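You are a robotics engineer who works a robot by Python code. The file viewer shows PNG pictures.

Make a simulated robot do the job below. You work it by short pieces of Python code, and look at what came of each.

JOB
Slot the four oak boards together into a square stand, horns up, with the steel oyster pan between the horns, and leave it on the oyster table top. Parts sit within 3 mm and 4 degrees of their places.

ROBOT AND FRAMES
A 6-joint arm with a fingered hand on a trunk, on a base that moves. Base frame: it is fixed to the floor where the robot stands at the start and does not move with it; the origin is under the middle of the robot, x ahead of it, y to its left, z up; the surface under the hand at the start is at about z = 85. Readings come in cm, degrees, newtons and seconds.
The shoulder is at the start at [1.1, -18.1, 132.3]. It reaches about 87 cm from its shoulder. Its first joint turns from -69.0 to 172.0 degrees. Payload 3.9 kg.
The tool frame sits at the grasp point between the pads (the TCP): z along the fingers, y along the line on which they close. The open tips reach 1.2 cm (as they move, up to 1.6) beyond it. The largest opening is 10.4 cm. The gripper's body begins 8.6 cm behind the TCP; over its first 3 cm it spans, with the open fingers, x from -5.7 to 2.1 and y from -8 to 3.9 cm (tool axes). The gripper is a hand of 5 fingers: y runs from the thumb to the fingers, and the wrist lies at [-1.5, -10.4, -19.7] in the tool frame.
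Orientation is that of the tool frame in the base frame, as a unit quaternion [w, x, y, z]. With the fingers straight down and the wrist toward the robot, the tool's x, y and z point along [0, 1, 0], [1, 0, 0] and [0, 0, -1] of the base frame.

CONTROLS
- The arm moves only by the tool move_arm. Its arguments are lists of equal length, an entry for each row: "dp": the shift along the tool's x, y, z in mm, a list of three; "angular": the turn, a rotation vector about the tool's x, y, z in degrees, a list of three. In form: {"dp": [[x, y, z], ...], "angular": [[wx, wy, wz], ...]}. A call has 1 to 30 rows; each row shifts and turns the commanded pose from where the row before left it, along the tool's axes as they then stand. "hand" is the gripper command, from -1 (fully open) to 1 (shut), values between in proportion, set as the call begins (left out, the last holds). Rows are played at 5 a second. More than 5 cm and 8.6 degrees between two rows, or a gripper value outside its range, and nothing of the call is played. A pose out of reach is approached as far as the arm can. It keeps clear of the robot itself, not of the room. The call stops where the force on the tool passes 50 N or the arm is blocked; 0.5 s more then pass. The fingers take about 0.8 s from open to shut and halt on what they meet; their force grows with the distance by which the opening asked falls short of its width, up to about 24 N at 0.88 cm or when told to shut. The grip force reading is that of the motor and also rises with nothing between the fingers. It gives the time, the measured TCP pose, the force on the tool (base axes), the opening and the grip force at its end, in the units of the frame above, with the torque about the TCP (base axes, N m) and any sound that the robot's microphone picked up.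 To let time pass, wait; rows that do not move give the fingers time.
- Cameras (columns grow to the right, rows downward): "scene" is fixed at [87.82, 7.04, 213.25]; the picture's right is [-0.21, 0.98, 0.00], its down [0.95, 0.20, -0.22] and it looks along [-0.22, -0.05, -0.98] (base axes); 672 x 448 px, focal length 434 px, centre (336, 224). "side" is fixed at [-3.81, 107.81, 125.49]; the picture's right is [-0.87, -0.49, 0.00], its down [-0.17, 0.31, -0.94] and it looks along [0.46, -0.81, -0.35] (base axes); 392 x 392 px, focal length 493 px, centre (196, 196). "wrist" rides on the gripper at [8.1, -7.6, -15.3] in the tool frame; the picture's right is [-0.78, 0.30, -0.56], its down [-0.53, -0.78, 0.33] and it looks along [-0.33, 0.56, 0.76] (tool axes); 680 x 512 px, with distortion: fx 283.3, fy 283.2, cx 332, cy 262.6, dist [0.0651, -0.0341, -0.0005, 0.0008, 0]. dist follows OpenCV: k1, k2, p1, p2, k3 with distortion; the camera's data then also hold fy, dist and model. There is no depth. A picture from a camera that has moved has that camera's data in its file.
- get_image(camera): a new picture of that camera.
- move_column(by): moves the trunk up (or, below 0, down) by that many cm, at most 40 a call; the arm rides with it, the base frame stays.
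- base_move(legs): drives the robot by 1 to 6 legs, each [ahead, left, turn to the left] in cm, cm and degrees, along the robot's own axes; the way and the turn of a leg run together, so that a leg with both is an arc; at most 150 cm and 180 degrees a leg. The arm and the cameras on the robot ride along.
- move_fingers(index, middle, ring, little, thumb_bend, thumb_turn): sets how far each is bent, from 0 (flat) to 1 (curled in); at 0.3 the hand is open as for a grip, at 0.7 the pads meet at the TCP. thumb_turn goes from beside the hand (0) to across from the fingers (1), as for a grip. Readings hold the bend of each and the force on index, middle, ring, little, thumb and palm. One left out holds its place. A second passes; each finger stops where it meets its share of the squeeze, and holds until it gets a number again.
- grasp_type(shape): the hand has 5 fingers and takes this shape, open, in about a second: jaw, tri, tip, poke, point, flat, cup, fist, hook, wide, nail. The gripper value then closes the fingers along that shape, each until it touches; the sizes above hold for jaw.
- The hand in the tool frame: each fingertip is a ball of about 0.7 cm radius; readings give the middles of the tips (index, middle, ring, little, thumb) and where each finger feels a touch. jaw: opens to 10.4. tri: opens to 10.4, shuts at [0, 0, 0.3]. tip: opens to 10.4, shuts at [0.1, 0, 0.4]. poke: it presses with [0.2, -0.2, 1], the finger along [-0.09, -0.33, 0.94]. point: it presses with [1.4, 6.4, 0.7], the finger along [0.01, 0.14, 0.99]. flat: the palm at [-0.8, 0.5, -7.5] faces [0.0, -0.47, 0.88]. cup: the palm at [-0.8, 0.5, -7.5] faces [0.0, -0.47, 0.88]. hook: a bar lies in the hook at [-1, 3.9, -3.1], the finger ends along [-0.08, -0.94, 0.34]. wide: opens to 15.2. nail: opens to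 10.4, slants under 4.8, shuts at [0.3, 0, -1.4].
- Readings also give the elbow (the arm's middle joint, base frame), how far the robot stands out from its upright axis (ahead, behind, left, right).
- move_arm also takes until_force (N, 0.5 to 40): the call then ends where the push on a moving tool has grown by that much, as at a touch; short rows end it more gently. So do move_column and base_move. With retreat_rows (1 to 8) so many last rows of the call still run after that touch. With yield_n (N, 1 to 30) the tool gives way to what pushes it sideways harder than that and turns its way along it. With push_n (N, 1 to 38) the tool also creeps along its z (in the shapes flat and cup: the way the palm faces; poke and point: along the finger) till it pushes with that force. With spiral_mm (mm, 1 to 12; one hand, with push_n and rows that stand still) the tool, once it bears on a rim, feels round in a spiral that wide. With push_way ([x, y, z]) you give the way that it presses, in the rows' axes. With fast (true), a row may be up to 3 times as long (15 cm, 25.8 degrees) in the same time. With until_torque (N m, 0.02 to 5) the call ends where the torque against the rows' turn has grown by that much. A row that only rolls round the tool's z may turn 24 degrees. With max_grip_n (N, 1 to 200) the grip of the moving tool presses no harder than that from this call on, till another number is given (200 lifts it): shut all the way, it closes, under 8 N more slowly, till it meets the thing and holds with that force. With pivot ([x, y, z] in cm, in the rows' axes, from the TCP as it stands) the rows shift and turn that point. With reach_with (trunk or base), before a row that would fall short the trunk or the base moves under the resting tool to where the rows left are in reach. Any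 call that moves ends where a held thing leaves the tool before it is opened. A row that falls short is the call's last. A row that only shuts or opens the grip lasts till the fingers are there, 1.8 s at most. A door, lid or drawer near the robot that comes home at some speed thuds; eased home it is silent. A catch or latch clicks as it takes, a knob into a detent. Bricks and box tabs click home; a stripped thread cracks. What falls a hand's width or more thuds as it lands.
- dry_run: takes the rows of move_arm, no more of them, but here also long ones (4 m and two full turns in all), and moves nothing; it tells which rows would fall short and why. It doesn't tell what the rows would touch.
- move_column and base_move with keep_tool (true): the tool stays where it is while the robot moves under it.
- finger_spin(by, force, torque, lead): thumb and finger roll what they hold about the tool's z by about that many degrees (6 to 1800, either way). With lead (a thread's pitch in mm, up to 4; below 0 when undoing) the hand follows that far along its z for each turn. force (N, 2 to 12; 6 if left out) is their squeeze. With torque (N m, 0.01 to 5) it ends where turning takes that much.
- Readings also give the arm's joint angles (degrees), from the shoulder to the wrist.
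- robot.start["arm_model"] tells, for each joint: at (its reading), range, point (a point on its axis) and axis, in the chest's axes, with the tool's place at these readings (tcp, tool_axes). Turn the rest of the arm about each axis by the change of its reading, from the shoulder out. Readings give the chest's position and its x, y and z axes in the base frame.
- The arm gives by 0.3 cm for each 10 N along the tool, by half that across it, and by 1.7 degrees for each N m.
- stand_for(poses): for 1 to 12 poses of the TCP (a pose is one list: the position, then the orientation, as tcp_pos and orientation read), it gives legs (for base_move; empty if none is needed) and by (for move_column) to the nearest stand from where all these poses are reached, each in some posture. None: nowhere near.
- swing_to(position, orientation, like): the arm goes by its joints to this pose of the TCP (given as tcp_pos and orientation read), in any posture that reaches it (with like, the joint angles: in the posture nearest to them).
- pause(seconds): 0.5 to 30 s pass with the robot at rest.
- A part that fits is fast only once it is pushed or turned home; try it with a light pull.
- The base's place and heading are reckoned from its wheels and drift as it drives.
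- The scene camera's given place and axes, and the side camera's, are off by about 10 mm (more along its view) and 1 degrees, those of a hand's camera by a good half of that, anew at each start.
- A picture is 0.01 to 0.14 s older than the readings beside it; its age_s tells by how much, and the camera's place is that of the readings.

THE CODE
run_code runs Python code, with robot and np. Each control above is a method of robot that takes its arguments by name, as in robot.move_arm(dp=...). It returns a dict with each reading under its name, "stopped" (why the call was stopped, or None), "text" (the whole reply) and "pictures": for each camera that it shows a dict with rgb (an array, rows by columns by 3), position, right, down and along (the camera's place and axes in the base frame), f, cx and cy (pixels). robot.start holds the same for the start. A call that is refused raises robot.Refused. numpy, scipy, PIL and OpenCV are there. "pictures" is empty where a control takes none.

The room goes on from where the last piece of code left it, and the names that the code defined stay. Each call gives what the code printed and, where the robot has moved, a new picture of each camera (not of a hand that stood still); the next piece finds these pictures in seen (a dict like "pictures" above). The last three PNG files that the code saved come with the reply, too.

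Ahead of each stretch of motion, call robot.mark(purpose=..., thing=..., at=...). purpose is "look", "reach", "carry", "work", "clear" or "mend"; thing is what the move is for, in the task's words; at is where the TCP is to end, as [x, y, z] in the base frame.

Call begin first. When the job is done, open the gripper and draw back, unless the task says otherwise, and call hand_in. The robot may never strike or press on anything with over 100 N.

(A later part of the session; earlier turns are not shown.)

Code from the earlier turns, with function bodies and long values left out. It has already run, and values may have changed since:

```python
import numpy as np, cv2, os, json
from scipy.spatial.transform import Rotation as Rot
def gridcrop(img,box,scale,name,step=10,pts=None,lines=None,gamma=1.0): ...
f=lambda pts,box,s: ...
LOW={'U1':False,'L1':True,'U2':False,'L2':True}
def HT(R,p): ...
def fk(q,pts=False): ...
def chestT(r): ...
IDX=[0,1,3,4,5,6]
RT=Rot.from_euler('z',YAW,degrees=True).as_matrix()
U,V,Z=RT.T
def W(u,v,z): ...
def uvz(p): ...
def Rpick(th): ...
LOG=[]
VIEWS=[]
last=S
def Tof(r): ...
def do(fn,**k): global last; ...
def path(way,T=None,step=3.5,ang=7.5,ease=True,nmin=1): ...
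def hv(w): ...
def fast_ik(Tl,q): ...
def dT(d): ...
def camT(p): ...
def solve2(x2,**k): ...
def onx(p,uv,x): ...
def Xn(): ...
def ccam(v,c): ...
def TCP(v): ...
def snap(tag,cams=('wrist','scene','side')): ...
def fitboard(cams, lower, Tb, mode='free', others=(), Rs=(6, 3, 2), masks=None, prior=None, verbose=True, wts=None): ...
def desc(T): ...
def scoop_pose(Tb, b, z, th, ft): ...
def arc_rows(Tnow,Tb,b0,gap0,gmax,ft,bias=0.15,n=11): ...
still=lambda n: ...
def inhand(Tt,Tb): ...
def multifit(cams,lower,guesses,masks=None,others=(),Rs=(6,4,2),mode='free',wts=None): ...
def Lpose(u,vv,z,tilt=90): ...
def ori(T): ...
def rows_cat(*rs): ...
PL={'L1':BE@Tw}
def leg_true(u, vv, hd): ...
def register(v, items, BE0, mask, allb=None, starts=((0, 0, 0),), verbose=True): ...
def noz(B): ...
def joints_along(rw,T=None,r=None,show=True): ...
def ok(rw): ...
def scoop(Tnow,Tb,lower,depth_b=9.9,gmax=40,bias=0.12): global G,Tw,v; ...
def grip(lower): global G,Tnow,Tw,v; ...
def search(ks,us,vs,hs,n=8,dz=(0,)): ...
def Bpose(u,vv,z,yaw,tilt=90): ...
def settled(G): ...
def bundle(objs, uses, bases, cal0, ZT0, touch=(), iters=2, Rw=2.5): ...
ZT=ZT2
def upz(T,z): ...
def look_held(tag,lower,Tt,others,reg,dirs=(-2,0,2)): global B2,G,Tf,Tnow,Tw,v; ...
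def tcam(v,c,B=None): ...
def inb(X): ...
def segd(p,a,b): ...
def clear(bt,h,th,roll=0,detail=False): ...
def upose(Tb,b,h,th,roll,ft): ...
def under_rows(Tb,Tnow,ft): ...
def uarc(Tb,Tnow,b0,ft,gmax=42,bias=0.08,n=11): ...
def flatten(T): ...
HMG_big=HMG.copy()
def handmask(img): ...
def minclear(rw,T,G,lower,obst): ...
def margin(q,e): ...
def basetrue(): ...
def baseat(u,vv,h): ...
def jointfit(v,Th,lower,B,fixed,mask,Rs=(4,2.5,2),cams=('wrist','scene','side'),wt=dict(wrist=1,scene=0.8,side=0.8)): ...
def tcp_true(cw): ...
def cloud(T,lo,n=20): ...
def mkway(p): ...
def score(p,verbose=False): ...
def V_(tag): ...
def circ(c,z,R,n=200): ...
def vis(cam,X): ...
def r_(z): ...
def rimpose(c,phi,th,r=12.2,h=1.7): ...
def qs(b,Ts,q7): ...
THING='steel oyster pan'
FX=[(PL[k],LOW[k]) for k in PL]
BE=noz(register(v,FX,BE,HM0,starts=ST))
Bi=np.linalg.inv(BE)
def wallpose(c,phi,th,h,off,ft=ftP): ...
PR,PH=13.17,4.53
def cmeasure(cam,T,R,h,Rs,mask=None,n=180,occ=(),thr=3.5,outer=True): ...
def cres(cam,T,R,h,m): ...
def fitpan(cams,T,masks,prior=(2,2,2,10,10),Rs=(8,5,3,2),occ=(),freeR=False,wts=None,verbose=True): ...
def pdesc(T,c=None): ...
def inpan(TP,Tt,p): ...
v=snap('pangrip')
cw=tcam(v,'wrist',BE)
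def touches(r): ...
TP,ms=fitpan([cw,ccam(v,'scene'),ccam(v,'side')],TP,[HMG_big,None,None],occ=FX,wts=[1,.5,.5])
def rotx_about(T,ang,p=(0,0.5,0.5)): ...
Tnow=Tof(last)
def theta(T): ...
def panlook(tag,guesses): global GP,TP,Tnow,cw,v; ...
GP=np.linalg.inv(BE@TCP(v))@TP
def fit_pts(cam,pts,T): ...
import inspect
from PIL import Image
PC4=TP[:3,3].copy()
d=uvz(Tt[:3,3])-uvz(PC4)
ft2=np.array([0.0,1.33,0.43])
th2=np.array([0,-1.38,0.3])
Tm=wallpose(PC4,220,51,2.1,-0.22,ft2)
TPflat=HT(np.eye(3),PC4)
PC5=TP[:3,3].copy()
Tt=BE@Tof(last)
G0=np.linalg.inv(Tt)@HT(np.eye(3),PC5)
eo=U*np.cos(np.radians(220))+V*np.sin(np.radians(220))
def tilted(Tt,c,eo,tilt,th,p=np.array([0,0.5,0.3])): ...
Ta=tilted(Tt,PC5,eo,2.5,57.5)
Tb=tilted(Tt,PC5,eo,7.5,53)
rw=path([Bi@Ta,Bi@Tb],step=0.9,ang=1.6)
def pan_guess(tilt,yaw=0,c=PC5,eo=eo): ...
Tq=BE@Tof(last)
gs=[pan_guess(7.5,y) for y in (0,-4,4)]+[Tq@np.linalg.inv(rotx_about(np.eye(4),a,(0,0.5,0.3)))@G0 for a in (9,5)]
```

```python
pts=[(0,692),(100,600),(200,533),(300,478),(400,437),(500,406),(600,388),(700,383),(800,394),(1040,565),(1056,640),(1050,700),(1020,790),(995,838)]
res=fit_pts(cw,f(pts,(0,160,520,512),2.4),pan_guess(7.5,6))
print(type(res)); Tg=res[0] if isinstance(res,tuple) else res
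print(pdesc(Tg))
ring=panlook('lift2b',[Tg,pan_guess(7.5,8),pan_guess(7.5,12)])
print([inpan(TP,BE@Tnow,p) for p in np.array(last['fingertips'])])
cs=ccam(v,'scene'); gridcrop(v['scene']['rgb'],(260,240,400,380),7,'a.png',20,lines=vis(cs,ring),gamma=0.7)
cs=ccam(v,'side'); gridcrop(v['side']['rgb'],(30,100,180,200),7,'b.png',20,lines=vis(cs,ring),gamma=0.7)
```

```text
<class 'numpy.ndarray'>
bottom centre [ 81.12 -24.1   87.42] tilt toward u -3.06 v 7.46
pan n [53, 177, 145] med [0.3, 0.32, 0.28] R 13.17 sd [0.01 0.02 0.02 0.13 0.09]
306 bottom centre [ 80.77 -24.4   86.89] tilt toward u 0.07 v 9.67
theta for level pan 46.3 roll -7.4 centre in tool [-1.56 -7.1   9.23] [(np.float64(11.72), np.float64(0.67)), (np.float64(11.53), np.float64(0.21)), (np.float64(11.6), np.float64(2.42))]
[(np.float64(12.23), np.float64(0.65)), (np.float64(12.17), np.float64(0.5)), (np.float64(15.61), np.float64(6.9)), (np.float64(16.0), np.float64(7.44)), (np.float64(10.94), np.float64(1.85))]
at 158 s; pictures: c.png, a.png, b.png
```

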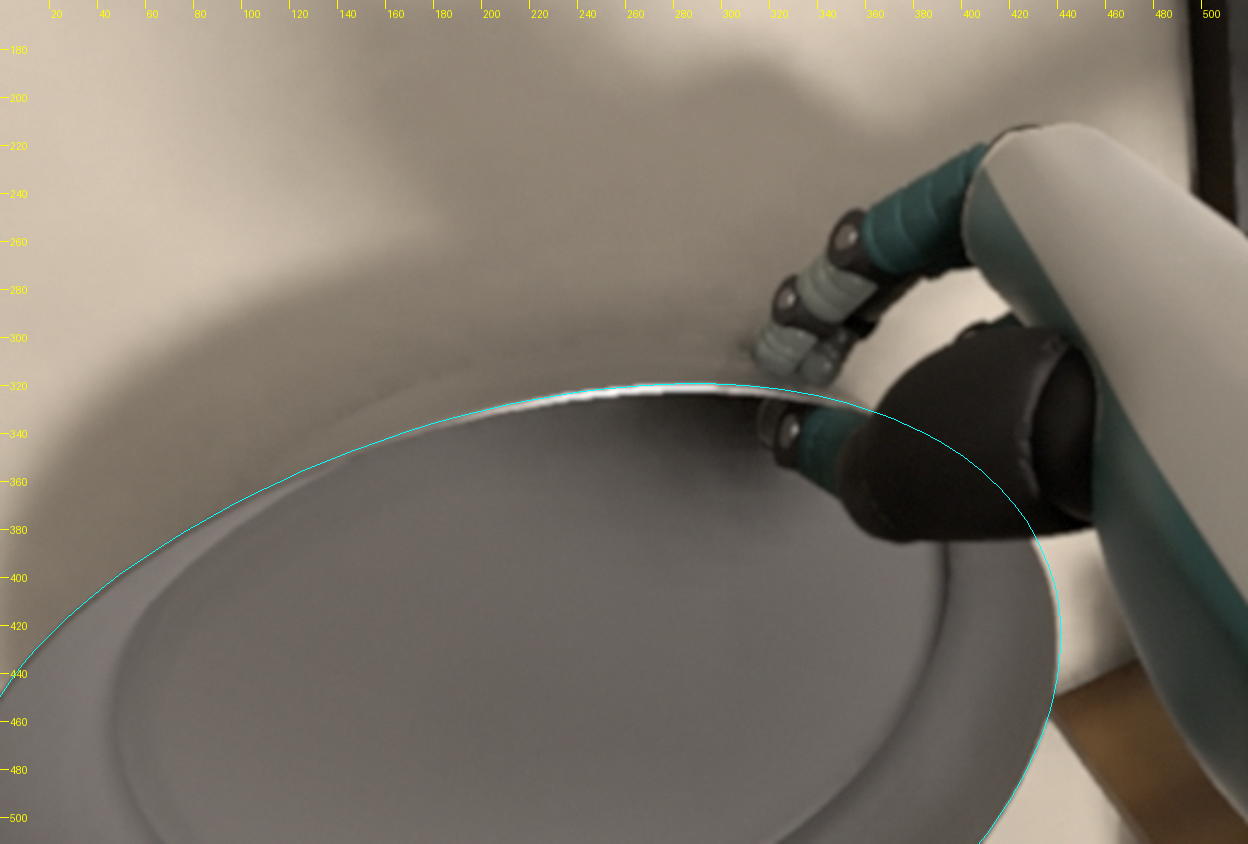

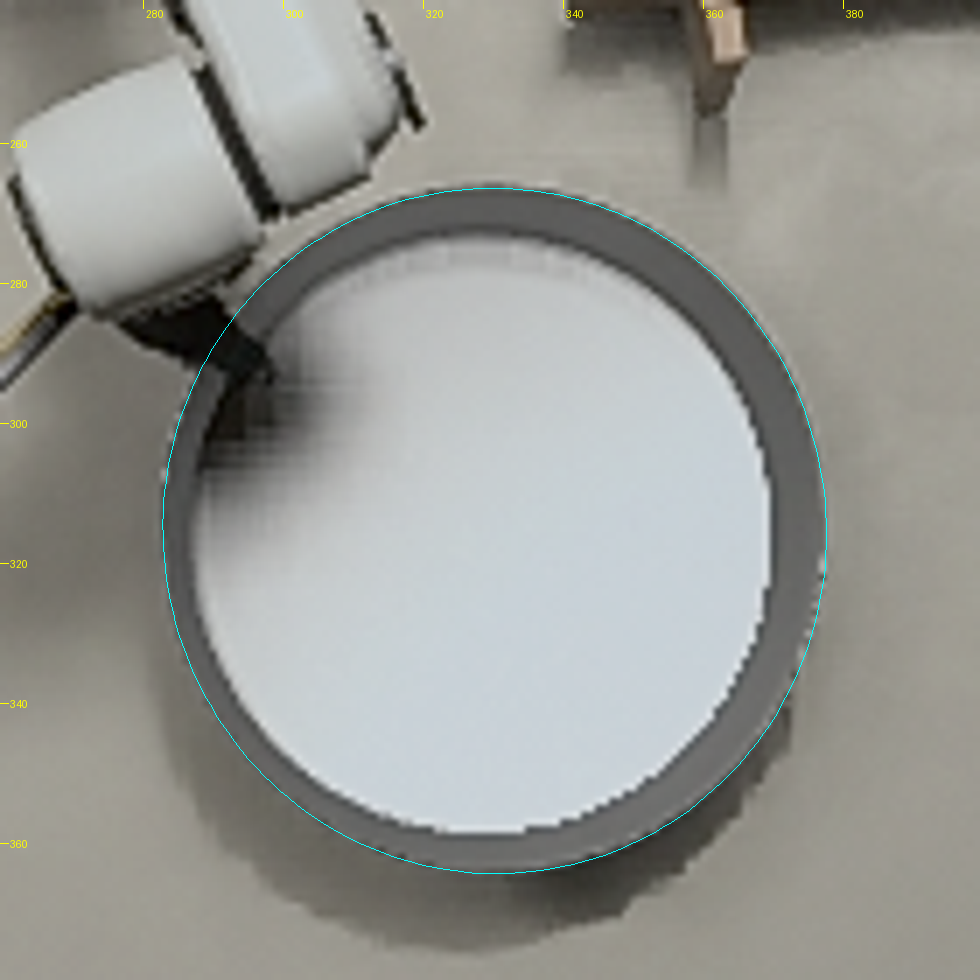

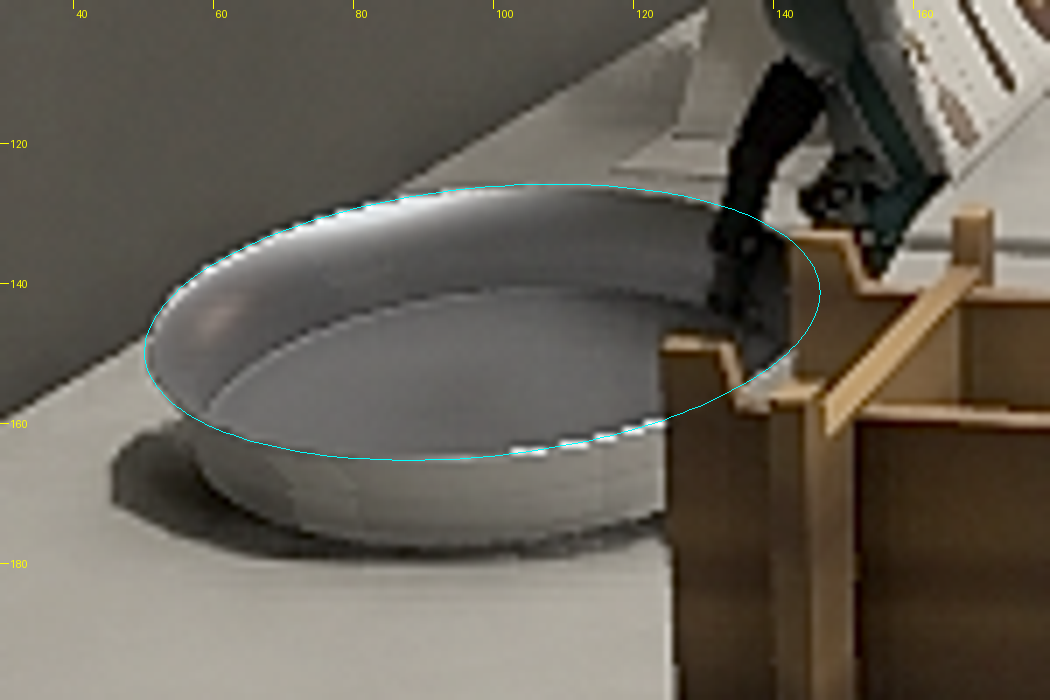

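```python
for i in range(3):
    g=robot.get_image(camera='wrist')
    print({k:g.get(k) for k in ('t','ft_force','torque','finger forces','finger_forces','fingertips','touch','finger_gap')})
print(g['text'])
print(list(g.keys()))
```

```text
{'t': None, 'ft_force': None, 'torque': None, 'finger forces': None, 'finger_forces': None, 'fingertips': None, 'touch': None, 'finger_gap': None}
{'t': None, 'ft_force': None, 'torque': None, 'finger forces': None, 'finger_forces': None, 'fingertips': None, 'touch': None, 'finger_gap': None}
{'t': None, 'ft_force': None, 'torque': None, 'finger forces': None, 'finger_forces': None, 'fingertips': None, 'touch': None, 'finger_gap': None}
taken
['stopped', 'text', 'taken', 'pictures']
at 158 s; pictures: none, as the robot has not moved
```

```python
print(last['pictures'].keys())
a=last['pictures']['wrist']['rgb'] if 'wrist' in last['pictures'] else None
b=robot.get_image(camera='wrist')['pictures']['wrist']['rgb']
c=V_('lift2a')['wrist']['rgb']
ims=[x[240:512,0:470] for x in (a,c,b) if x is not None]
Image.fromarray(np.vstack(ims)).resize((int(470*1.6),int(272*len(ims)*1.6)),Image.LANCZOS).save('a.png')
```

```text
dict_keys([])
at 158 s; pictures: a.png
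```

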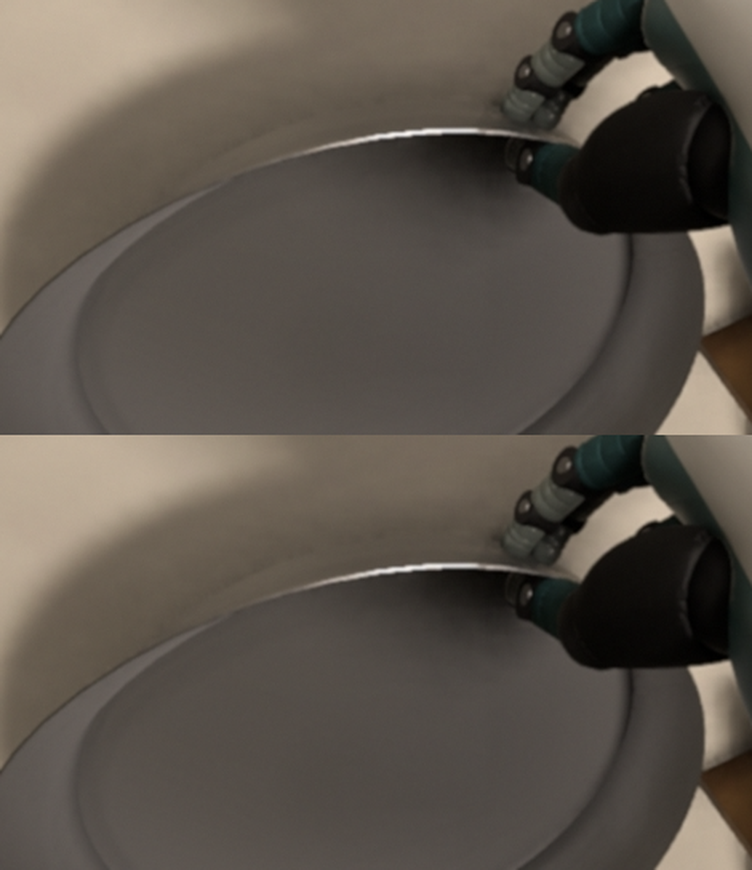

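```python
for fn,k,r in LOG[-16:]:
    if 'tcp_pos' not in r: continue
    T=Tof(r); ft=np.array(r['fingertips'])
    print(fn,'rows',len(k.get('dp',[])),'hand',k.get('hand'),'t',r['t'],'z %.2f th %.1f'%(T[2,3],theta(T)),'F',r['ft_force'],'M',r['torque'],'bend',r['bend'][:2],r['bend'][4],'ff',[r[kk] for kk in r if 'finger' in kk and 'force' in kk])
    print('    tips',ft[[0,1,4]].tolist(),'touch',[t.tolist() for t in touches(r)])
print([v_['tag'] for v_ in VIEWS[-14:]])
```

```text
move_arm rows 3 hand None t 118.2 z 100.78 th 88.0 F [0.1, -0.9, -1.8] M [0.01, 0.0, 0.0] bend [0.59, 0.59] 0.73 ff [[8.9, 9.1, 0.0, 0.1, 17.8, 0.0]]
    tips [[0.79, 2.26, 0.3], [-0.92, 2.2, 0.32], [0.1, 0.03, -0.01]] touch [[0.74, 1.81, 0.26], [-0.91, 1.7, 0.22], [0.04, 0.55, 0.13]]
move_arm rows 20 hand None t 122.5 z 94.98 th 87.8 F [-0.6, -0.1, 4.9] M [-0.01, 0.0, 0.0] bend [0.59, 0.59] 0.73 ff [[9.4, 9.7, 0.0, 0.1, 19.0, 0.0]]
    tips [[0.82, 2.22, 0.28], [-0.92, 2.2, 0.32], [0.1, 0.03, -0.01]] touch [[0.8, 1.81, 0.3], [-0.9, 1.75, 0.28], [0.09, 0.51, 0.14]]
move_arm rows 2 hand None t 123.4 z 94.81 th 87.8 F [0.8, -0.3, 1.3] M [0.0, -0.07, 0.02] bend [0.58, 0.59] 0.73 ff [[0.5, 1.5, 0.1, 0.0, 1.1, 0.1]]
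    tips [[0.93, 2.47, 0.29], [-0.92, 2.2, 0.32], [-0.01, -0.18, 0.3]] touch [[0.89, 1.7, 0.17], [-0.93, 1.51, 0.32], [0.01, 0.54, 0.14]]
move_arm rows 8 hand 0.03846153846153855 t 126.9 z 102.13 th 87.5 F [1.1, 0.8, 0.4] M [0.01, 0.01, 0.04] bend [0.5, 0.51] 0.5 ff [[0.0, 0.1, 0.1, 0.0, 0.1, 0.1]]
    tips [[0.86, 3.29, 0.33], [-0.92, 3.17, 0.43], [0.03, -3.34, 0.3]] touch []
base_move rows 0 hand None t 129.5 z 102.01 th 87.6 F [0.2, -0.2, -0.6] M [0.01, 0.0, -0.01] bend [0.5, 0.51] 0.5 ff [[0.1, 0.1, 0.1, 0.0, 0.0, 0.0]]
    tips [[0.86, 3.29, 0.33], [-0.92, 3.17, 0.43], [0.03, -3.34, 0.3]] touch []
move_arm rows 23 hand 0.6153846153846154 t 135.0 z 92.22 th 47.1 F [-0.1, 0.3, -0.1] M [0.0, -0.03, -0.01] bend [0.62, 0.63] 0.63 ff [[0.1, 0.1, 0.0, 0.0, 0.0, 0.0]]
    tips [[0.82, 1.73, 0.45], [-0.85, 1.74, 0.4], [0.05, -1.81, 0.31]] touch []
move_arm rows 10 hand None t 137.6 z 87.89 th 47.2 F [-0.4, 0.5, 0.1] M [0.05, 0.04, 0.03] bend [0.62, 0.63] 0.63 ff [[0.0, 0.0, 0.0, 0.1, 0.1, 0.1]]
    tips [[0.82, 1.73, 0.45], [-0.85, 1.74, 0.4], [0.05, -1.81, 0.31]] touch []
move_arm rows 1 hand 1 t 139.0 z 87.86 th 47.4 F [0.5, -1.8, 0.0] M [-0.08, 0.07, 0.02] bend [0.68, 0.67] 0.7 ff [[3.7, 3.8, 0.0, 0.0, 6.6, 0.0]]
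    tips [[0.87, 0.75, 0.39], [-0.81, 1.14, 0.34], [-0.07, -0.79, 0.32]] touch [[0.71, 0.29, 0.79], [-0.47, 0.83, 1.17], [0.08, -0.22, 0.22]]
pause rows 0 hand None t 140.0 z 87.79 th 47.0 F [-1.5, 0.3, -0.5] M [-0.18, 0.1, -0.01] bend [0.7, 0.68] 0.7 ff [[6.3, 8.0, 0.0, 0.0, 14.9, 0.1]]
    tips [[0.95, 0.64, 0.4], [-0.88, 1.04, 0.27], [-0.07, -0.79, 0.32]] touch [[0.75, 0.17, 0.77], [-0.48, 0.77, 1.15], [0.06, -0.2, 0.21]]
move_arm rows 10 hand None t 142.2 z 89.90 th 41.9 F [-0.6, 0.2, -5.6] M [-0.54, 0.37, -0.03] bend [0.7, 0.7] 0.7 ff [[18.0, 20.9, 0.1, 0.1, 30.4, 0.1]]
    tips [[0.52, 0.68, 0.43], [-0.65, 0.9, 0.18], [0.22, -0.75, 0.22]] touch [[0.69, 0.49, 0.72], [-0.08, 0.6, 0.81], [0.25, -0.66, -0.65]]
pause rows 0 hand None t 143.7 z 89.93 th 41.9 F [-0.3, -0.1, -5.6] M [-0.57, 0.46, -0.01] bend [0.7, 0.71] 0.7 ff [[18.8, 13.2, 0.0, 0.0, 29.0, 0.0]]
    tips [[0.55, 0.73, 0.37], [-0.92, 0.6, 0.11], [0.11, -0.69, 0.32]] touch [[0.81, 0.61, 1.01], [-0.47, 0.32, 0.8], [0.08, -0.57, -0.82]]
pause rows 0 hand None t 145.7 z 89.94 th 41.6 F [0.0, 0.6, -5.8] M [-0.46, 0.26, -0.02] bend [0.68, 0.71] 0.71 ff [[12.9, 42.1, 0.1, 0.0, 26.8, 0.1]]
    tips [[1.01, 0.84, 0.5], [-0.82, 0.68, 0.2], [0.13, -0.49, 0.35]] touch [[0.98, 0.4, 0.75], [-0.78, 0.42, 0.81], [0.11, -0.49, -0.91]]
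move_arm rows 10 hand None t 148.7 z 88.30 th 44.4 F [2.4, 1.2, 1.8] M [-0.1, 0.07, 0.02] bend [0.69, 0.71] 0.72 ff [[10.5, 25.1, 0.0, 0.0, 22.3, 0.1]]
    tips [[1.21, 0.59, 0.33], [-0.92, 0.57, 0.18], [0.11, -0.53, 0.22]] touch [[1.03, 0.26, 0.61], [-0.82, 0.27, 0.67], [0.04, -0.11, 0.05]]
move_arm rows 9 hand 0.75 t 152.7 z 86.84 th 58.4 F [-0.8, -1.5, 0.9] M [-0.03, -0.03, 0.0] bend [0.65, 0.65] 0.64 ff [[2.4, 0.4, 0.0, 0.0, 0.1, 0.0]]
    tips [[0.87, 1.29, 0.31], [-0.89, 1.34, 0.43], [0.04, -1.41, 0.28]] touch [[0.56, 1.26, 1.01], [-0.85, 0.79, 0.69]]
move_arm rows 10 hand 1 t 155.9 z 86.76 th 58.9 F [-0.8, -0.2, 0.0] M [-0.28, 0.11, -0.03] bend [0.68, 0.68] 0.71 ff [[13.0, 12.5, 0.0, 0.1, 21.2, 0.0]]
    tips [[0.79, 0.84, 0.4], [-0.96, 1.01, 0.27], [0.07, -0.4, 0.22]] touch [[0.67, 0.67, 0.63], [-0.71, 0.72, 1.04], [-0.02, -0.17, -0.61]]
move_arm rows 6 hand None t 157.6 z 89.91 th 52.7 F [0.0, 0.1, -4.6] M [-0.49, 0.17, -0.03] bend [0.7, 0.65] 0.7 ff [[13.2, 18.6, 0.1, 0.1, 26.0, 0.0]]
    tips [[0.88, 0.87, 0.26], [-0.53, 1.22, 0.39], [-0.11, -0.71, 0.28]] touch [[0.81, 0.5, 0.6], [-0.21, 0.91, 1.04], [-0.01, -0.65, -0.59]]
['panpre', 'pandown', 'pangrip', 'panlift', 'panlift', 'panhold', 'panhold2', 'panhold2', 'ctx2a', 'flat2', 'regrip_open', 'regrip_shut', 'lift2a', 'lift2b']
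at 158 s; pictures: none, as the robot has not moved
```

```python
GP1=GP.copy()
Tt=BE@Tof(last)
T3=rotx_about(Tt,theta(Tt)-58.5,(0,0.5,0.3)); T3[:3,3]+=-eo*0.9; T3[2,3]=94.6
Tm=rotx_about(Tt,theta(Tt)-56.0,(0,0.5,0.3)); Tm[:3,3]+=-eo*0.45; Tm[2,3]=92.2
rw=path([Bi@Tm,Bi@T3],step=1.2,ang=2); print(len(rw['dp'])); assert ok(rw); joints_along(rw)
robot.mark(purpose='carry',thing=THING,at=(Bi@T3)[:3,3].round(1).tolist())
r=do('move_arm',**rw); snap('air0'); print(r['fingertips'][:2],r['fingertips'][4],[t.tolist() for t in touches(r)])
r=do('pause',seconds=1.2); snap('air1'); print(r['fingertips'][:2],r['fingertips'][4],[t.tolist() for t in touches(r)])
```

```text
6
q min [  33.   32.   56.   22. -106.  155.] max [ 42.  34.  61.  28. -98. 157.] end [  42.   32.   56.   22. -106.  155.]
stop: None | t 159.2 uvz [ 75.36 -30.21  94.67] F [0.3, 1.0, -5.9] M [-0.54, 0.22, -0.04] gap 0.52 grip 24.0 ff [16.2, 15.4, 0.0, 0.0, 27.2, 0.0] q [41.6, 32.8, 0.0, 56.9, 22.3, -106.6, 155.1]
[[0.85, 0.91, 0.3], [-0.94, 1.26, 0.35]] [0.0, -0.87, 0.36] [[0.89, 0.58, 0.76], [-0.74, 0.88, 0.9], [0.14, -0.65, -0.45]]
stop: None | t 160.4 uvz [ 75.35 -30.33  94.54] F [0.7, -0.8, -5.6] M [-0.58, 0.24, 0.0] gap 0.52 grip 24.1 ff [15.9, 15.8, 0.1, 0.0, 27.3, 0.0] q [41.7, 32.8, 0.0, 56.6, 22.2, -106.4, 155.0]
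[[0.85, 0.91, 0.3], [-0.94, 1.26, 0.35]] [0.0, -0.87, 0.36] [[0.93, 0.57, 0.68], [-0.73, 0.89, 0.91], [0.14, -0.59, -0.51]]
at 160 s; pictures: scene, wrist, side
```

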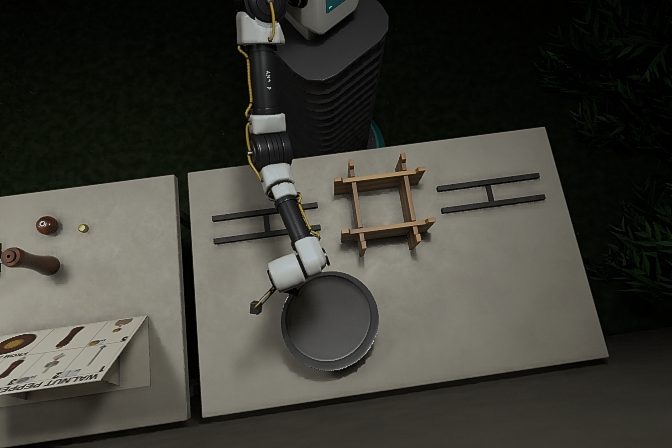

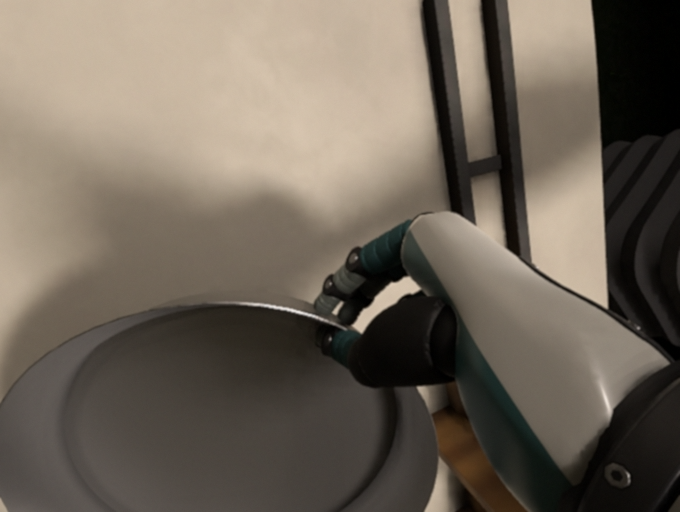

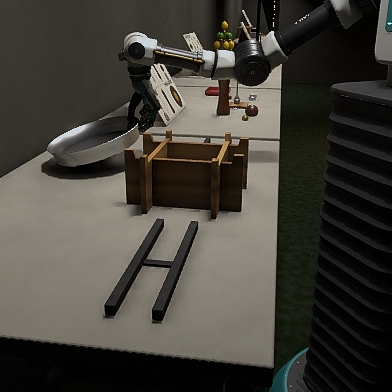

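```python
def panfit(vv,GPg,spread=((0,0),(4,0),(-4,0),(0,5),(0,-5),(4,5),(4,-5),(-4,5),(-4,-5)),name='c.png'):
    Tn=TCP(vv); cw=tcam(vv,'wrist',BE); cams=[cw,ccam(vv,'scene'),ccam(vv,'side')]; best=None
    p=np.array([0,0.3,0.3])
    for a,b in spread:
        D=HT(np.eye(3),p)@HT(Rot.from_rotvec(np.radians([a,0,b])).as_matrix(),np.zeros(3))@HT(np.eye(3),-p)
        g=BE@Tn@D@GPg
        try: T,ms=fitpan(cams,g,[HMG_big,None,None],occ=FX,wts=[1,.5,.5],verbose=False)
        except Exception as e: continue
        sc=sum((np.abs(cres(c,T,PR,PH,m))<0.6).sum() for c,m in zip(cams,ms) if len(m))
        if best is None or sc>best[0]: best=(sc,T)
    T,ms=fitpan(cams,best[1],[HMG_big,None,None],occ=FX,wts=[1,.5,.5],Rs=(2,))
    G=np.linalg.inv(BE@Tn)@T; n=G[:3,2]
    tl=np.arccos(T[2,2])
    print(best[0],pdesc(T),'lowest z %.2f'%(T[2,3]-11.65*np.sin(tl)))
    print('  level-theta %.1f roll %.1f'%(np.degrees(np.arctan2(-n[2],-n[1])),np.degrees(np.arcsin(n[0]))),'centre in tool',G[:3,3].round(2),'tips',[tuple(map(float,inpan(T,BE@Tn,q))) for q in np.array(vv['r']['fingertips'])[[0,1,4]]])
    t=np.linspace(0,2*np.pi,200); ring=np.c_[PR*np.cos(t),PR*np.sin(t),PH+0*t]@T[:3,:3].T+T[:3,3]
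    if name: gridcrop(vv['wrist']['rgb'],(0,160,520,512),2.0,name,20,lines=vis(cw,ring),gamma=0.8)
    return T,G,ring
Ta,Ga,_=panfit(V_('air0'),GP1,name='a.png')
Tb,Gb,ring=panfit(V_('air1'),GP1,name='b.png')
vv=V_('air1'); cs=ccam(vv,'side'); gridcrop(vv['side']['rgb'],(30,90,180,200),7,'c.png',20,lines=vis(cs,ring),gamma=0.7)
```

```text
pan n [52, 176, 175] med [0.76, 0.17, 0.42] R 13.17 sd [0.02 0.01 0.02 0.14 0.12]
294 bottom centre [ 81.65 -24.7   90.2 ] tilt toward u 12.22 v 8.01 lowest z 87.25
  level-theta 43.4 roll 1.7 centre in tool [-0.81 -6.89  9.52] tips [(12.17, 0.72), (12.26, 0.38), (10.82, 1.95)]
pan n [52, 178, 173] med [0.75, 0.17, 0.47] R 13.17 sd [0.01 0.01 0.02 0.14 0.13]
285 bottom centre [ 81.57 -24.75  90.15] tilt toward u 12.53 v 8.38 lowest z 87.10
  level-theta 43.1 roll 1.6 centre in tool [-0.9  -6.79  9.58] tips [(12.16, 0.77), (12.24, 0.43), (10.81, 2.0)]
at 160 s; pictures: a.png, b.png, c.png
```

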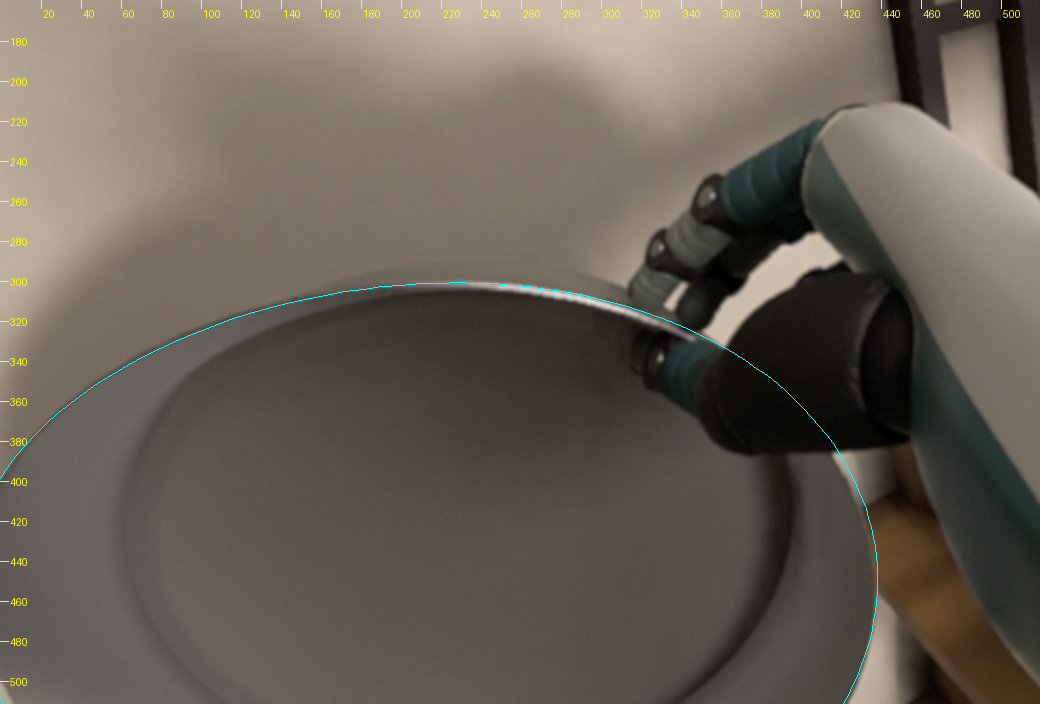

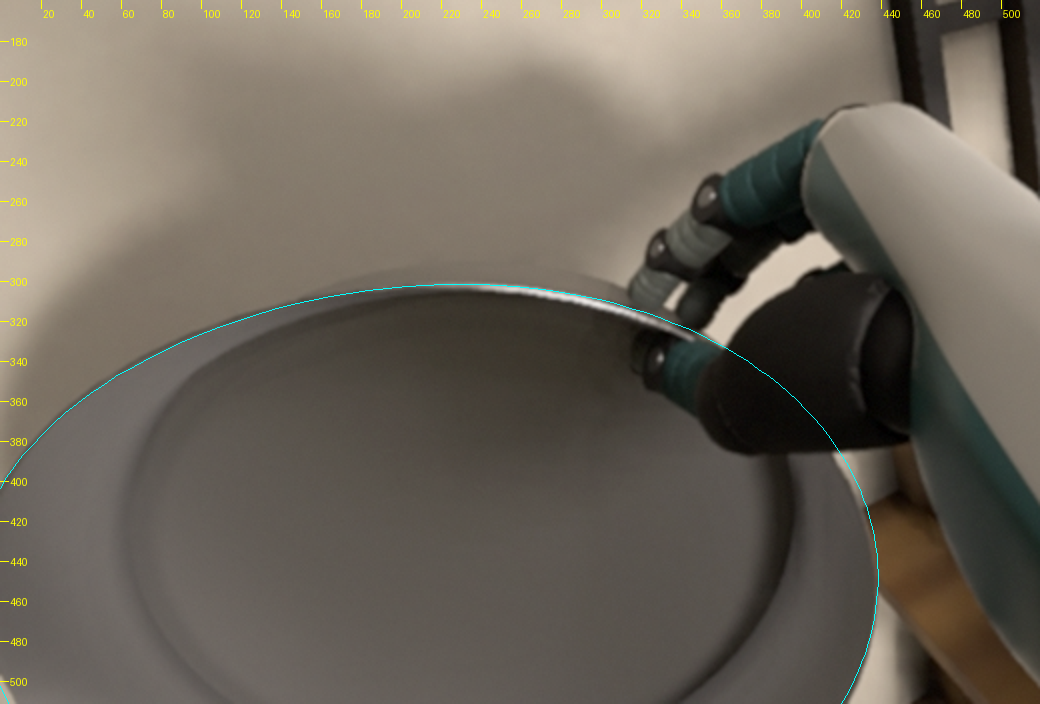

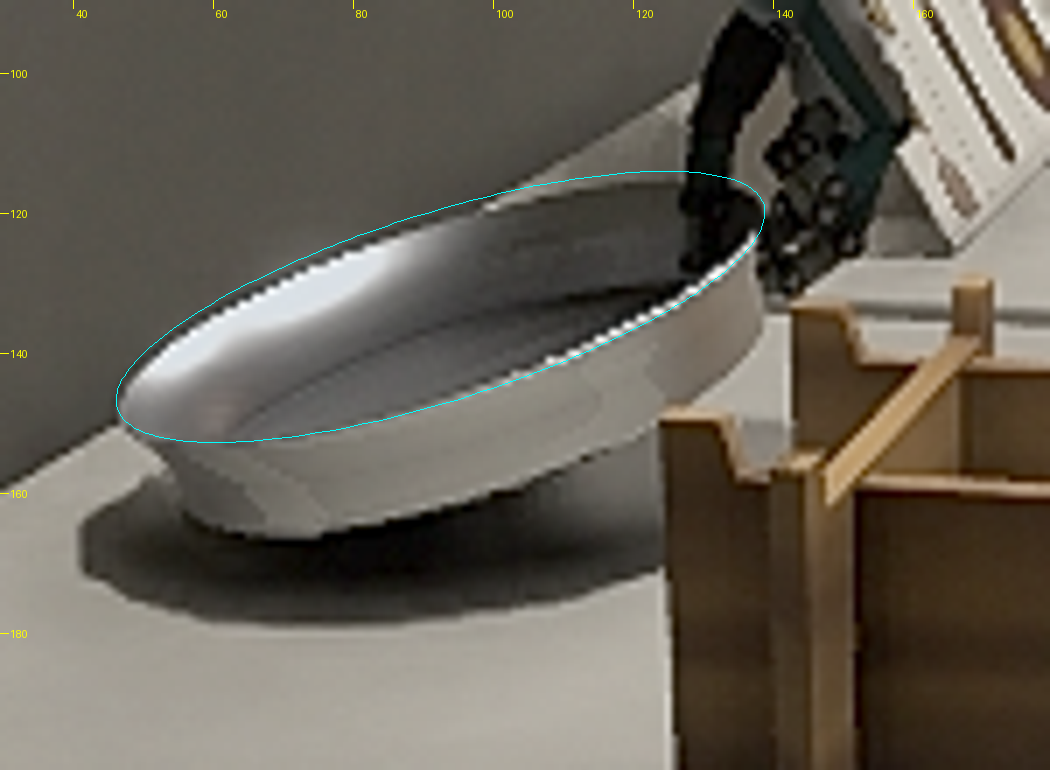

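```python
GP=Gb.copy(); Tt=BE@Tof(last)
print(type(LOW), {k:(type(x),getattr(x,'shape',None)) for k,x in LOW.items()} if isinstance(LOW,dict) else LOW)
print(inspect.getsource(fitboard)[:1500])
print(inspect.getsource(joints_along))
for k in PL: print(k,uvz(PL[k][:3,3]).round(2),(RT.T@PL[k][:3,:3]).round(3).tolist())
```

```text
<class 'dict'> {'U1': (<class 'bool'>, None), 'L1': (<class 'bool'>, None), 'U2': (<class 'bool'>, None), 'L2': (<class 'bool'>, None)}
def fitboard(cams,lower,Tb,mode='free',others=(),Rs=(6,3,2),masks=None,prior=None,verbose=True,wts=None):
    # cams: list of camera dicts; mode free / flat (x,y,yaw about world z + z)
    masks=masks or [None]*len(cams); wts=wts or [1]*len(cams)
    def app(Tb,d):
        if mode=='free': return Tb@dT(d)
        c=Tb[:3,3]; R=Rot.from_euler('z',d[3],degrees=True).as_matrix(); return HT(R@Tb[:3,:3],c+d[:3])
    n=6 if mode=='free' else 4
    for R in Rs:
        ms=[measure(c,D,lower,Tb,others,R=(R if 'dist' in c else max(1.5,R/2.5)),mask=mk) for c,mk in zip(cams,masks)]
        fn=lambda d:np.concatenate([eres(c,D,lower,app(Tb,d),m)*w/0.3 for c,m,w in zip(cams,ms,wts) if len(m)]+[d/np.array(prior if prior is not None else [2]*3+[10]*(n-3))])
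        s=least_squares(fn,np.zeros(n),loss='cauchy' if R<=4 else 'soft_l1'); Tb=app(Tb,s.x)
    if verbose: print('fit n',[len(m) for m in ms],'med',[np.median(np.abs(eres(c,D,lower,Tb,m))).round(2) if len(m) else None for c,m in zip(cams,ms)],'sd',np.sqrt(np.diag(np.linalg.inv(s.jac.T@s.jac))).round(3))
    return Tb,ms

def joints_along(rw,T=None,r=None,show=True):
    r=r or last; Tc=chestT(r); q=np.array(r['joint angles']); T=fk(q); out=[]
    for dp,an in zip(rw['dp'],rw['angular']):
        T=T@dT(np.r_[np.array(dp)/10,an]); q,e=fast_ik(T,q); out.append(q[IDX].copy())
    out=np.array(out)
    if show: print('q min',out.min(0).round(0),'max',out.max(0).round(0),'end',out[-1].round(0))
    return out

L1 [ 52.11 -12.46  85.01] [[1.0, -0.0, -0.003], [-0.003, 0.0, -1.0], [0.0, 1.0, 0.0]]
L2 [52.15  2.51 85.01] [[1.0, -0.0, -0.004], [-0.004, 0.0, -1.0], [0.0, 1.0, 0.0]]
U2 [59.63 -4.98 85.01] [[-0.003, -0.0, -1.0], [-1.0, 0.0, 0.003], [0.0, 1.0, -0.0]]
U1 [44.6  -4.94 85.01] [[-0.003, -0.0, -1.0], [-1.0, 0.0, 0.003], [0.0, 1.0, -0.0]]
at 160 s; pictures: none, as the robot has not moved
```

```python
def standpts():
    out=[]
    for k in PL:
        prof=[(-13,8),(-13,12.8),(-11,12.8),(-10.5,11),(10.5,11),(11,12.8),(13,12.8),(13,8)]
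        for a,b in zip(prof,prof[1:]):
            n=int(np.hypot(b[0]-a[0],b[1]-a[1])/0.15)+2
            for t in np.linspace(0,1,n):
                for s in (-0.6,0,0.6): out.append((PL[k]@np.r_[a[0]+t*(b[0]-a[0]),a[1]+t*(b[1]-a[1]),s,1])[:3])
    return np.array(out)
SP=standpts(); HORN=SP[SP[:,2]>96.15]
def pandist(TPn,P=SP):
    q=(P-TPn[:3,3])@TPn[:3,:3]; r=np.hypot(q[:,0],q[:,1]); h=q[:,2]
    d1=-h; d2=(r-11.7-0.334*h)*0.948; d3=h-4.53
    m=np.maximum(np.maximum(d1,d2),d3)
    both=(d1>0)&(r>11.7)&(h+0.334*(r-11.7)<0)
    m=np.where(both,np.hypot(r-11.7,h),m)
    return m.min()
def handT(phi,th,pc,G):
    R=Rot.from_euler('z',phi-90,degrees=True).as_matrix()@Rpick(th)
    return HT(R,pc-R@G[:3,3])
def poses_of(rw,T):
    out=[]
    for dp,an in zip(rw['dp'],rw['angular']):
        T=T@dT(np.r_[np.array(dp)/10,an]); out.append(T)
    return out
def wob(G,a,b,c):
    p=np.array([0,0.3,0.3]); return HT(np.eye(3),p)@HT(Rot.from_rotvec(np.radians([a,b,c])).as_matrix(),np.zeros(3))@HT(np.eye(3),-p)@G
def atz(T,z): T=T.copy(); T[2,3]=z; return T
c0=(Tt@GP)[:3,3]; cg=W(52.1,-6.0,101.0)
def flight(thc=54,thg=52,phig=268,zc=105.2,zg=103.2):
    w=[]
    for s,sp,th,z in ((0.05,0.03,56.5,100.5),(0.22,0.2,thc,zc-0.7),(0.55,0.55,thc-1,zc),(0.85,0.88,thg,zc-0.6),(1,1,thg,zg)):
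        w.append(atz(handT(220+sp*(phig-220),th,c0+s*(cg-c0),GP),z))
    return w
w=flight()
rw=path([Bi@x for x in w],step=2.6,ang=4.5); print(len(rw['dp']),ok(rw)); J=joints_along(rw)
for T,q in zip(poses_of(rw,Tof(last)),J):
    Tp=BE@T@GP
    dw=min(pandist(BE@T@wob(GP,a,b,c)) for a in (0,-4,4) for b in (0,) for c in (-10,0,10))
    print(uvz((BE@T)[:3,3]).round(1),uvz(Tp[:3,3]).round(1),'tilt %.1f'%np.degrees(np.arccos(Tp[2,2])),'clear %.1f wob %.1f'%(pandist(Tp),dw),q.round(0))
```

```text
NOT OK: would fall short: row 4, 5, 6, 7, 8, 9, 10, 11, 12, 14 (row 4: joint 5 at its end (1 is at the shoulder); short by 2.0 cm and 2.0 degrees; another posture of the arm reaches the last pose; with reach_with the robot looks for a place from which the rows are in reach)
16 False
q min [  19.   23.   58.   23. -138.  145.] max [  42.   43.  123.   51. -108.  165.] end [  19.   23.  123.   35. -138.  145.]
[ 73.9 -32.5  95.5] [ 81.5 -24.8  91. ] tilt 14.9 clear 7.1 wob 4.3 [  42.   33.   58.   23. -108.  155.]
[ 73.5 -32.3  97.5] [ 81.2 -24.6  93. ] tilt 14.4 clear 7.0 wob 4.5 [  41.   34.   63.   25. -111.  157.]
[ 72.8 -32.   99.8] [ 80.4 -24.1  95.5] tilt 13.7 clear 6.7 wob 4.3 [  39.   36.   69.   28. -115.  159.]
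[ 71.7 -31.4 101.8] [ 79.1 -23.2  97.7] tilt 12.8 clear 5.6 wob 3.4 [  38.   37.   76.   31. -119.  160.]
[ 70.  -30.5 103.8] [ 76.8 -21.8  99.9] tilt 11.8 clear 3.9 wob 1.7 [  34.   40.   85.   37. -122.  163.]
[ 68.1 -29.5 104.6] [ 74.5 -20.3 100.8] tilt 10.9 clear 3.3 wob 0.6 [  31.   42.   92.   42. -123.  165.]
[ 66.4 -28.4 104.9] [ 72.  -18.7 101.2] tilt 10.7 clear 3.3 wob 1.0 [  28.   42.   98.   45. -124.  165.]
[ 64.6 -27.2 105.1] [ 69.5 -17.1 101.4] tilt 10.4 clear 3.3 wob 1.4 [  26.   43.  103.   48. -125.  165.]
[ 62.8 -25.9 105.2] [ 66.9 -15.5 101.6] tilt 10.2 clear 3.4 wob 1.9 [  24.   43.  108.   50. -126.  164.]
[ 61.1 -24.6 105.2] [ 64.4 -13.9 101.6] tilt 9.9 clear 3.4 wob 1.8 [  23.   42.  112.   51. -127.  163.]
[ 59.5 -23.3 105.1] [ 62.1 -12.3 101.6] tilt 9.6 clear 3.3 wob 1.7 [  22.   41.  115.   51. -128.  162.]
[ 58.  -21.9 104.9] [ 59.7 -10.8 101.5] tilt 9.4 clear 2.4 wob 1.7 [  21.   39.  117.   50. -130.  159.]
[ 56.4 -20.5 104.7] [ 57.2  -9.3 101.3] tilt 9.1 clear 2.0 wob 0.9 [  20.   35.  120.   48. -132.  156.]
[ 54.6 -19.  104.2] [ 54.8  -7.7 100.8] tilt 9.0 clear 1.8 wob 0.3 [  20.   31.  122.   44. -135.  152.]
[ 53.3 -17.8 103.5] [ 53.   -6.6 100.2] tilt 9.0 clear 1.8 wob 0.2 [  19.   26.  123.   38. -137.  148.]
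[ 52.6 -17.3 103.2] [52.1 -6.  99.8] tilt 9.0 clear 2.0 wob 0.0 [  19.   23.  123.   35. -138.  145.]
at 160 s; pictures: scene, wrist, side
```

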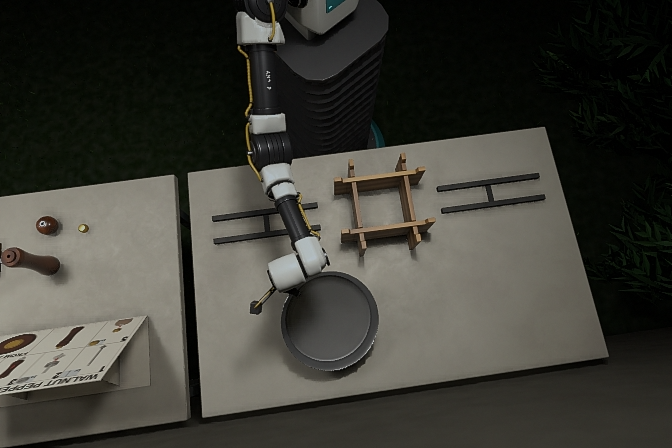

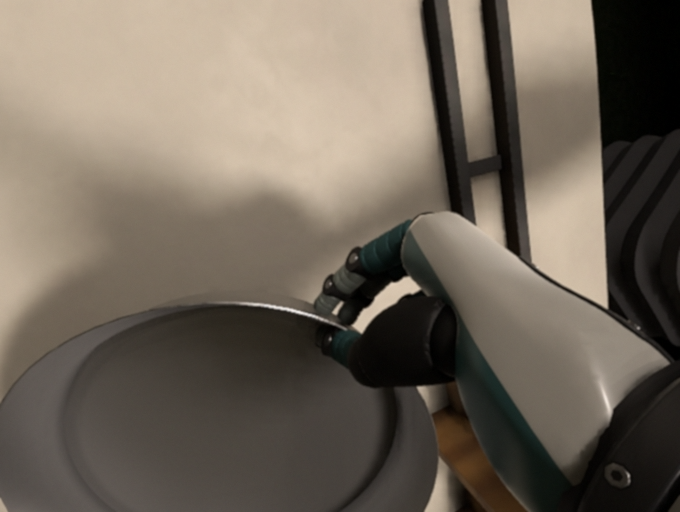

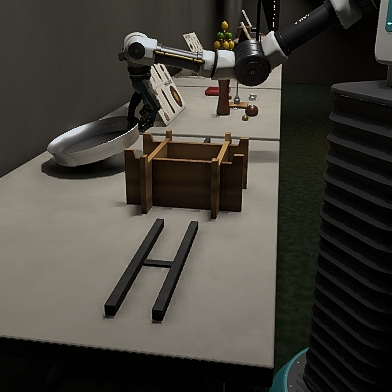

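```python
Tc=chestT(last); q0=np.array(last['joint angles'])
off=np.linalg.inv(Tc@fk(q0))@Tof(last); print(off[:3,3].round(2))
def ikq(Ttrue,db=(0,0,0),q=None,dyaw=0):
    Tcc=BE@Tc
    b=basetrue(); 
    if dyaw:
        bp=(BE@np.r_[last['robot x, y, heading'][:2],0,1])[:3] if 'robot x, y, heading' in last else None
        Tcc=HT(np.eye(3),bp)@HT(Rot.from_euler('z',dyaw,degrees=True).as_matrix(),np.zeros(3))@HT(np.eye(3),-bp)@Tcc
    Tcc=Tcc.copy(); Tcc[:3,3]+=U*db[0]+V*db[1]+Z*db[2]
    qq=np.array([19,30,0,110,45,-120,150.]) if q is None else q
    qq,e=fast_ik(np.linalg.inv(Tcc)@Ttrue@np.linalg.inv(off),qq)
    return qq,e
print([k for k in last.keys()])
cS=W(52.1,-5.0,96)
for db in [(0,0,0),(0,0,3),(-8,0,0),(-15,0,0),(-15,8,0),(-20,8,0),(0,10,0),(0,-10,0)]:
    print('base',db)
    for phi in (260,270,280):
        s=''
        for th,z in ((43,97.6),(43,101),(46,102),(50,103.5)):
            q,e=ikq(atz(handT(phi,th,cS,GP),z),db); s+=' | '+str(q[IDX].round(0).astype(int).tolist())
        print('  ',phi,s)
```

```text
[0.24 0.21 0.39]
['stopped', 'text', 't', 'tcp_pos', 'orientation', 'ft_force', 'mean force', 'torque', 'finger_gap', 'grasp_force', 'shape', 'bend', 'finger forces', 'fingertips', 'touch', 'joint angles', 'elbow', 'trunk travel left (down, up)', 'robot x, y, heading', 'stands out', 'chest position', 'chest axes', 'pictures']
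base (0, 0, 0)
   260  | [4, 30, 128, 42, -116, 158] | [7, 34, 131, 49, -119, 164] | [11, 29, 130, 45, -128, 161] | [17, 22, 128, 36, -138, 156]
   270  | [8, 32, 122, 46, -115, 146] | [11, 36, 125, 52, -118, 151] | [14, 31, 124, 47, -126, 150] | [20, 25, 123, 39, -136, 145]
   280  | [13, 31, 114, 46, -116, 133] | [16, 34, 117, 51, -120, 137] | [19, 30, 117, 46, -126, 135] | [23, 25, 116, 37, -134, 131]
base (0, 0, 3)
   260  | [2, 26, 124, 37, -113, 153] | [4, 30, 128, 43, -117, 158] | [8, 26, 128, 38, -124, 156] | [14, 20, 126, 30, -134, 152]
   270  | [6, 29, 118, 41, -112, 142] | [8, 33, 122, 46, -116, 147] | [11, 29, 122, 42, -122, 145] | [16, 23, 121, 34, -131, 141]
   280  | [11, 29, 111, 42, -113, 129] | [13, 31, 115, 46, -117, 133] | [16, 28, 115, 41, -123, 132] | [20, 23, 114, 33, -130, 128]
base (-8, 0, 0)
   260  | [16, 29, 110, 40, -114, 148] | [19, 31, 113, 44, -119, 152] | [22, 28, 112, 40, -125, 150] | [27, 24, 110, 32, -132, 146]
   270  | [21, 30, 102, 41, -114, 134] | [23, 31, 105, 44, -118, 137] | [26, 28, 104, 39, -123, 136] | [30, 24, 103, 31, -130, 133]
   280  | [27, 28, 93, 39, -114, 120] | [29, 29, 96, 41, -119, 122] | [32, 27, 96, 36, -123, 121] | [35, 24, 95, 29, -128, 118]
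base (-15, 0, 0)
   260  | [28, 27, 91, 35, -111, 137] | [30, 28, 94, 37, -116, 139] | [33, 26, 92, 32, -120, 138] | [37, 23, 90, 25, -125, 135]
   270  | [34, 27, 81, 34, -110, 123] | [36, 28, 84, 35, -115, 125] | [39, 26, 83, 31, -118, 123] | [42, 23, 82, 24, -122, 121]
   280  | [42, 25, 68, 30, -108, 107] | [44, 26, 71, 31, -113, 109] | [45, 25, 71, 27, -115, 108] | [47, 22, 71, 20, -118, 107]
base (-15, 8, 0)
   260  | [19, 43, 95, 51, -105, 139] | [21, 45, 97, 54, -108, 142] | [24, 43, 97, 50, -114, 141] | [29, 39, 96, 43, -121, 139]
   270  | [27, 40, 84, 47, -107, 123] | [29, 42, 87, 50, -111, 125] | [31, 40, 87, 45, -115, 124] | [35, 37, 87, 38, -120, 123]
   280  | [36, 36, 71, 41, -107, 105] | [38, 37, 74, 42, -112, 107] | [39, 36, 75, 38, -115, 107] | [41, 34, 76, 32, -118, 106]
base (-20, 8, 0)
   260  | [32, 37, 78, 42, -105, 128] | [34, 39, 80, 44, -109, 130] | [36, 37, 80, 39, -113, 129] | [40, 34, 78, 32, -118, 127]
   270  | [41, 35, 64, 37, -104, 111] | [42, 36, 67, 38, -109, 113] | [44, 34, 67, 33, -111, 112] | [47, 32, 67, 27, -115, 111]
   280  | [53, 32, 43, 29, -99, 92] | [54, 32, 48, 29, -105, 94] | [55, 31, 50, 26, -107, 95] | [56, 30, 51, 21, -109, 95]
base (0, 10, 0)
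   260  | [-15, 68, 130, 69, -84, 168] | [-10, 71, 133, 74, -88, 171] | [-8, 72, 133, 75, -91, 173] | [-4, 72, 134, 76, -98, 175]
   270  | [-15, 73, 124, 74, -78, 154] | [-7, 71, 125, 77, -88, 156] | [-6, 72, 127, 76, -91, 158] | [-7, 80, 128, 79, -89, 161]
   280  | [-11, 73, 118, 76, -80, 139] | [-16, 89, 119, 87, -68, 142] | [-14, 88, 121, 85, -73, 145] | [-1, 72, 123, 76, -96, 145]
base (0, -10, 0)
   260  | [18, -1, 115, 7, -125, 138] | [21, -1, 117, 8, -131, 140] | [24, -4, 115, 2, -134, 137] | [28, -6, 112, -5, -138, 132]
   270  | [21, 4, 110, 15, -124, 131] | [24, 4, 113, 16, -130, 133] | [27, 2, 111, 10, -133, 130] | [31, -2, 108, 1, -137, 125]
   280  | [25, 7, 103, 19, -123, 122] | [28, 7, 106, 20, -128, 124] | [30, 5, 105, 14, -131, 121] | [34, 1, 103, 5, -134, 117]
at 160 s; pictures: none, as the robot has not moved
```

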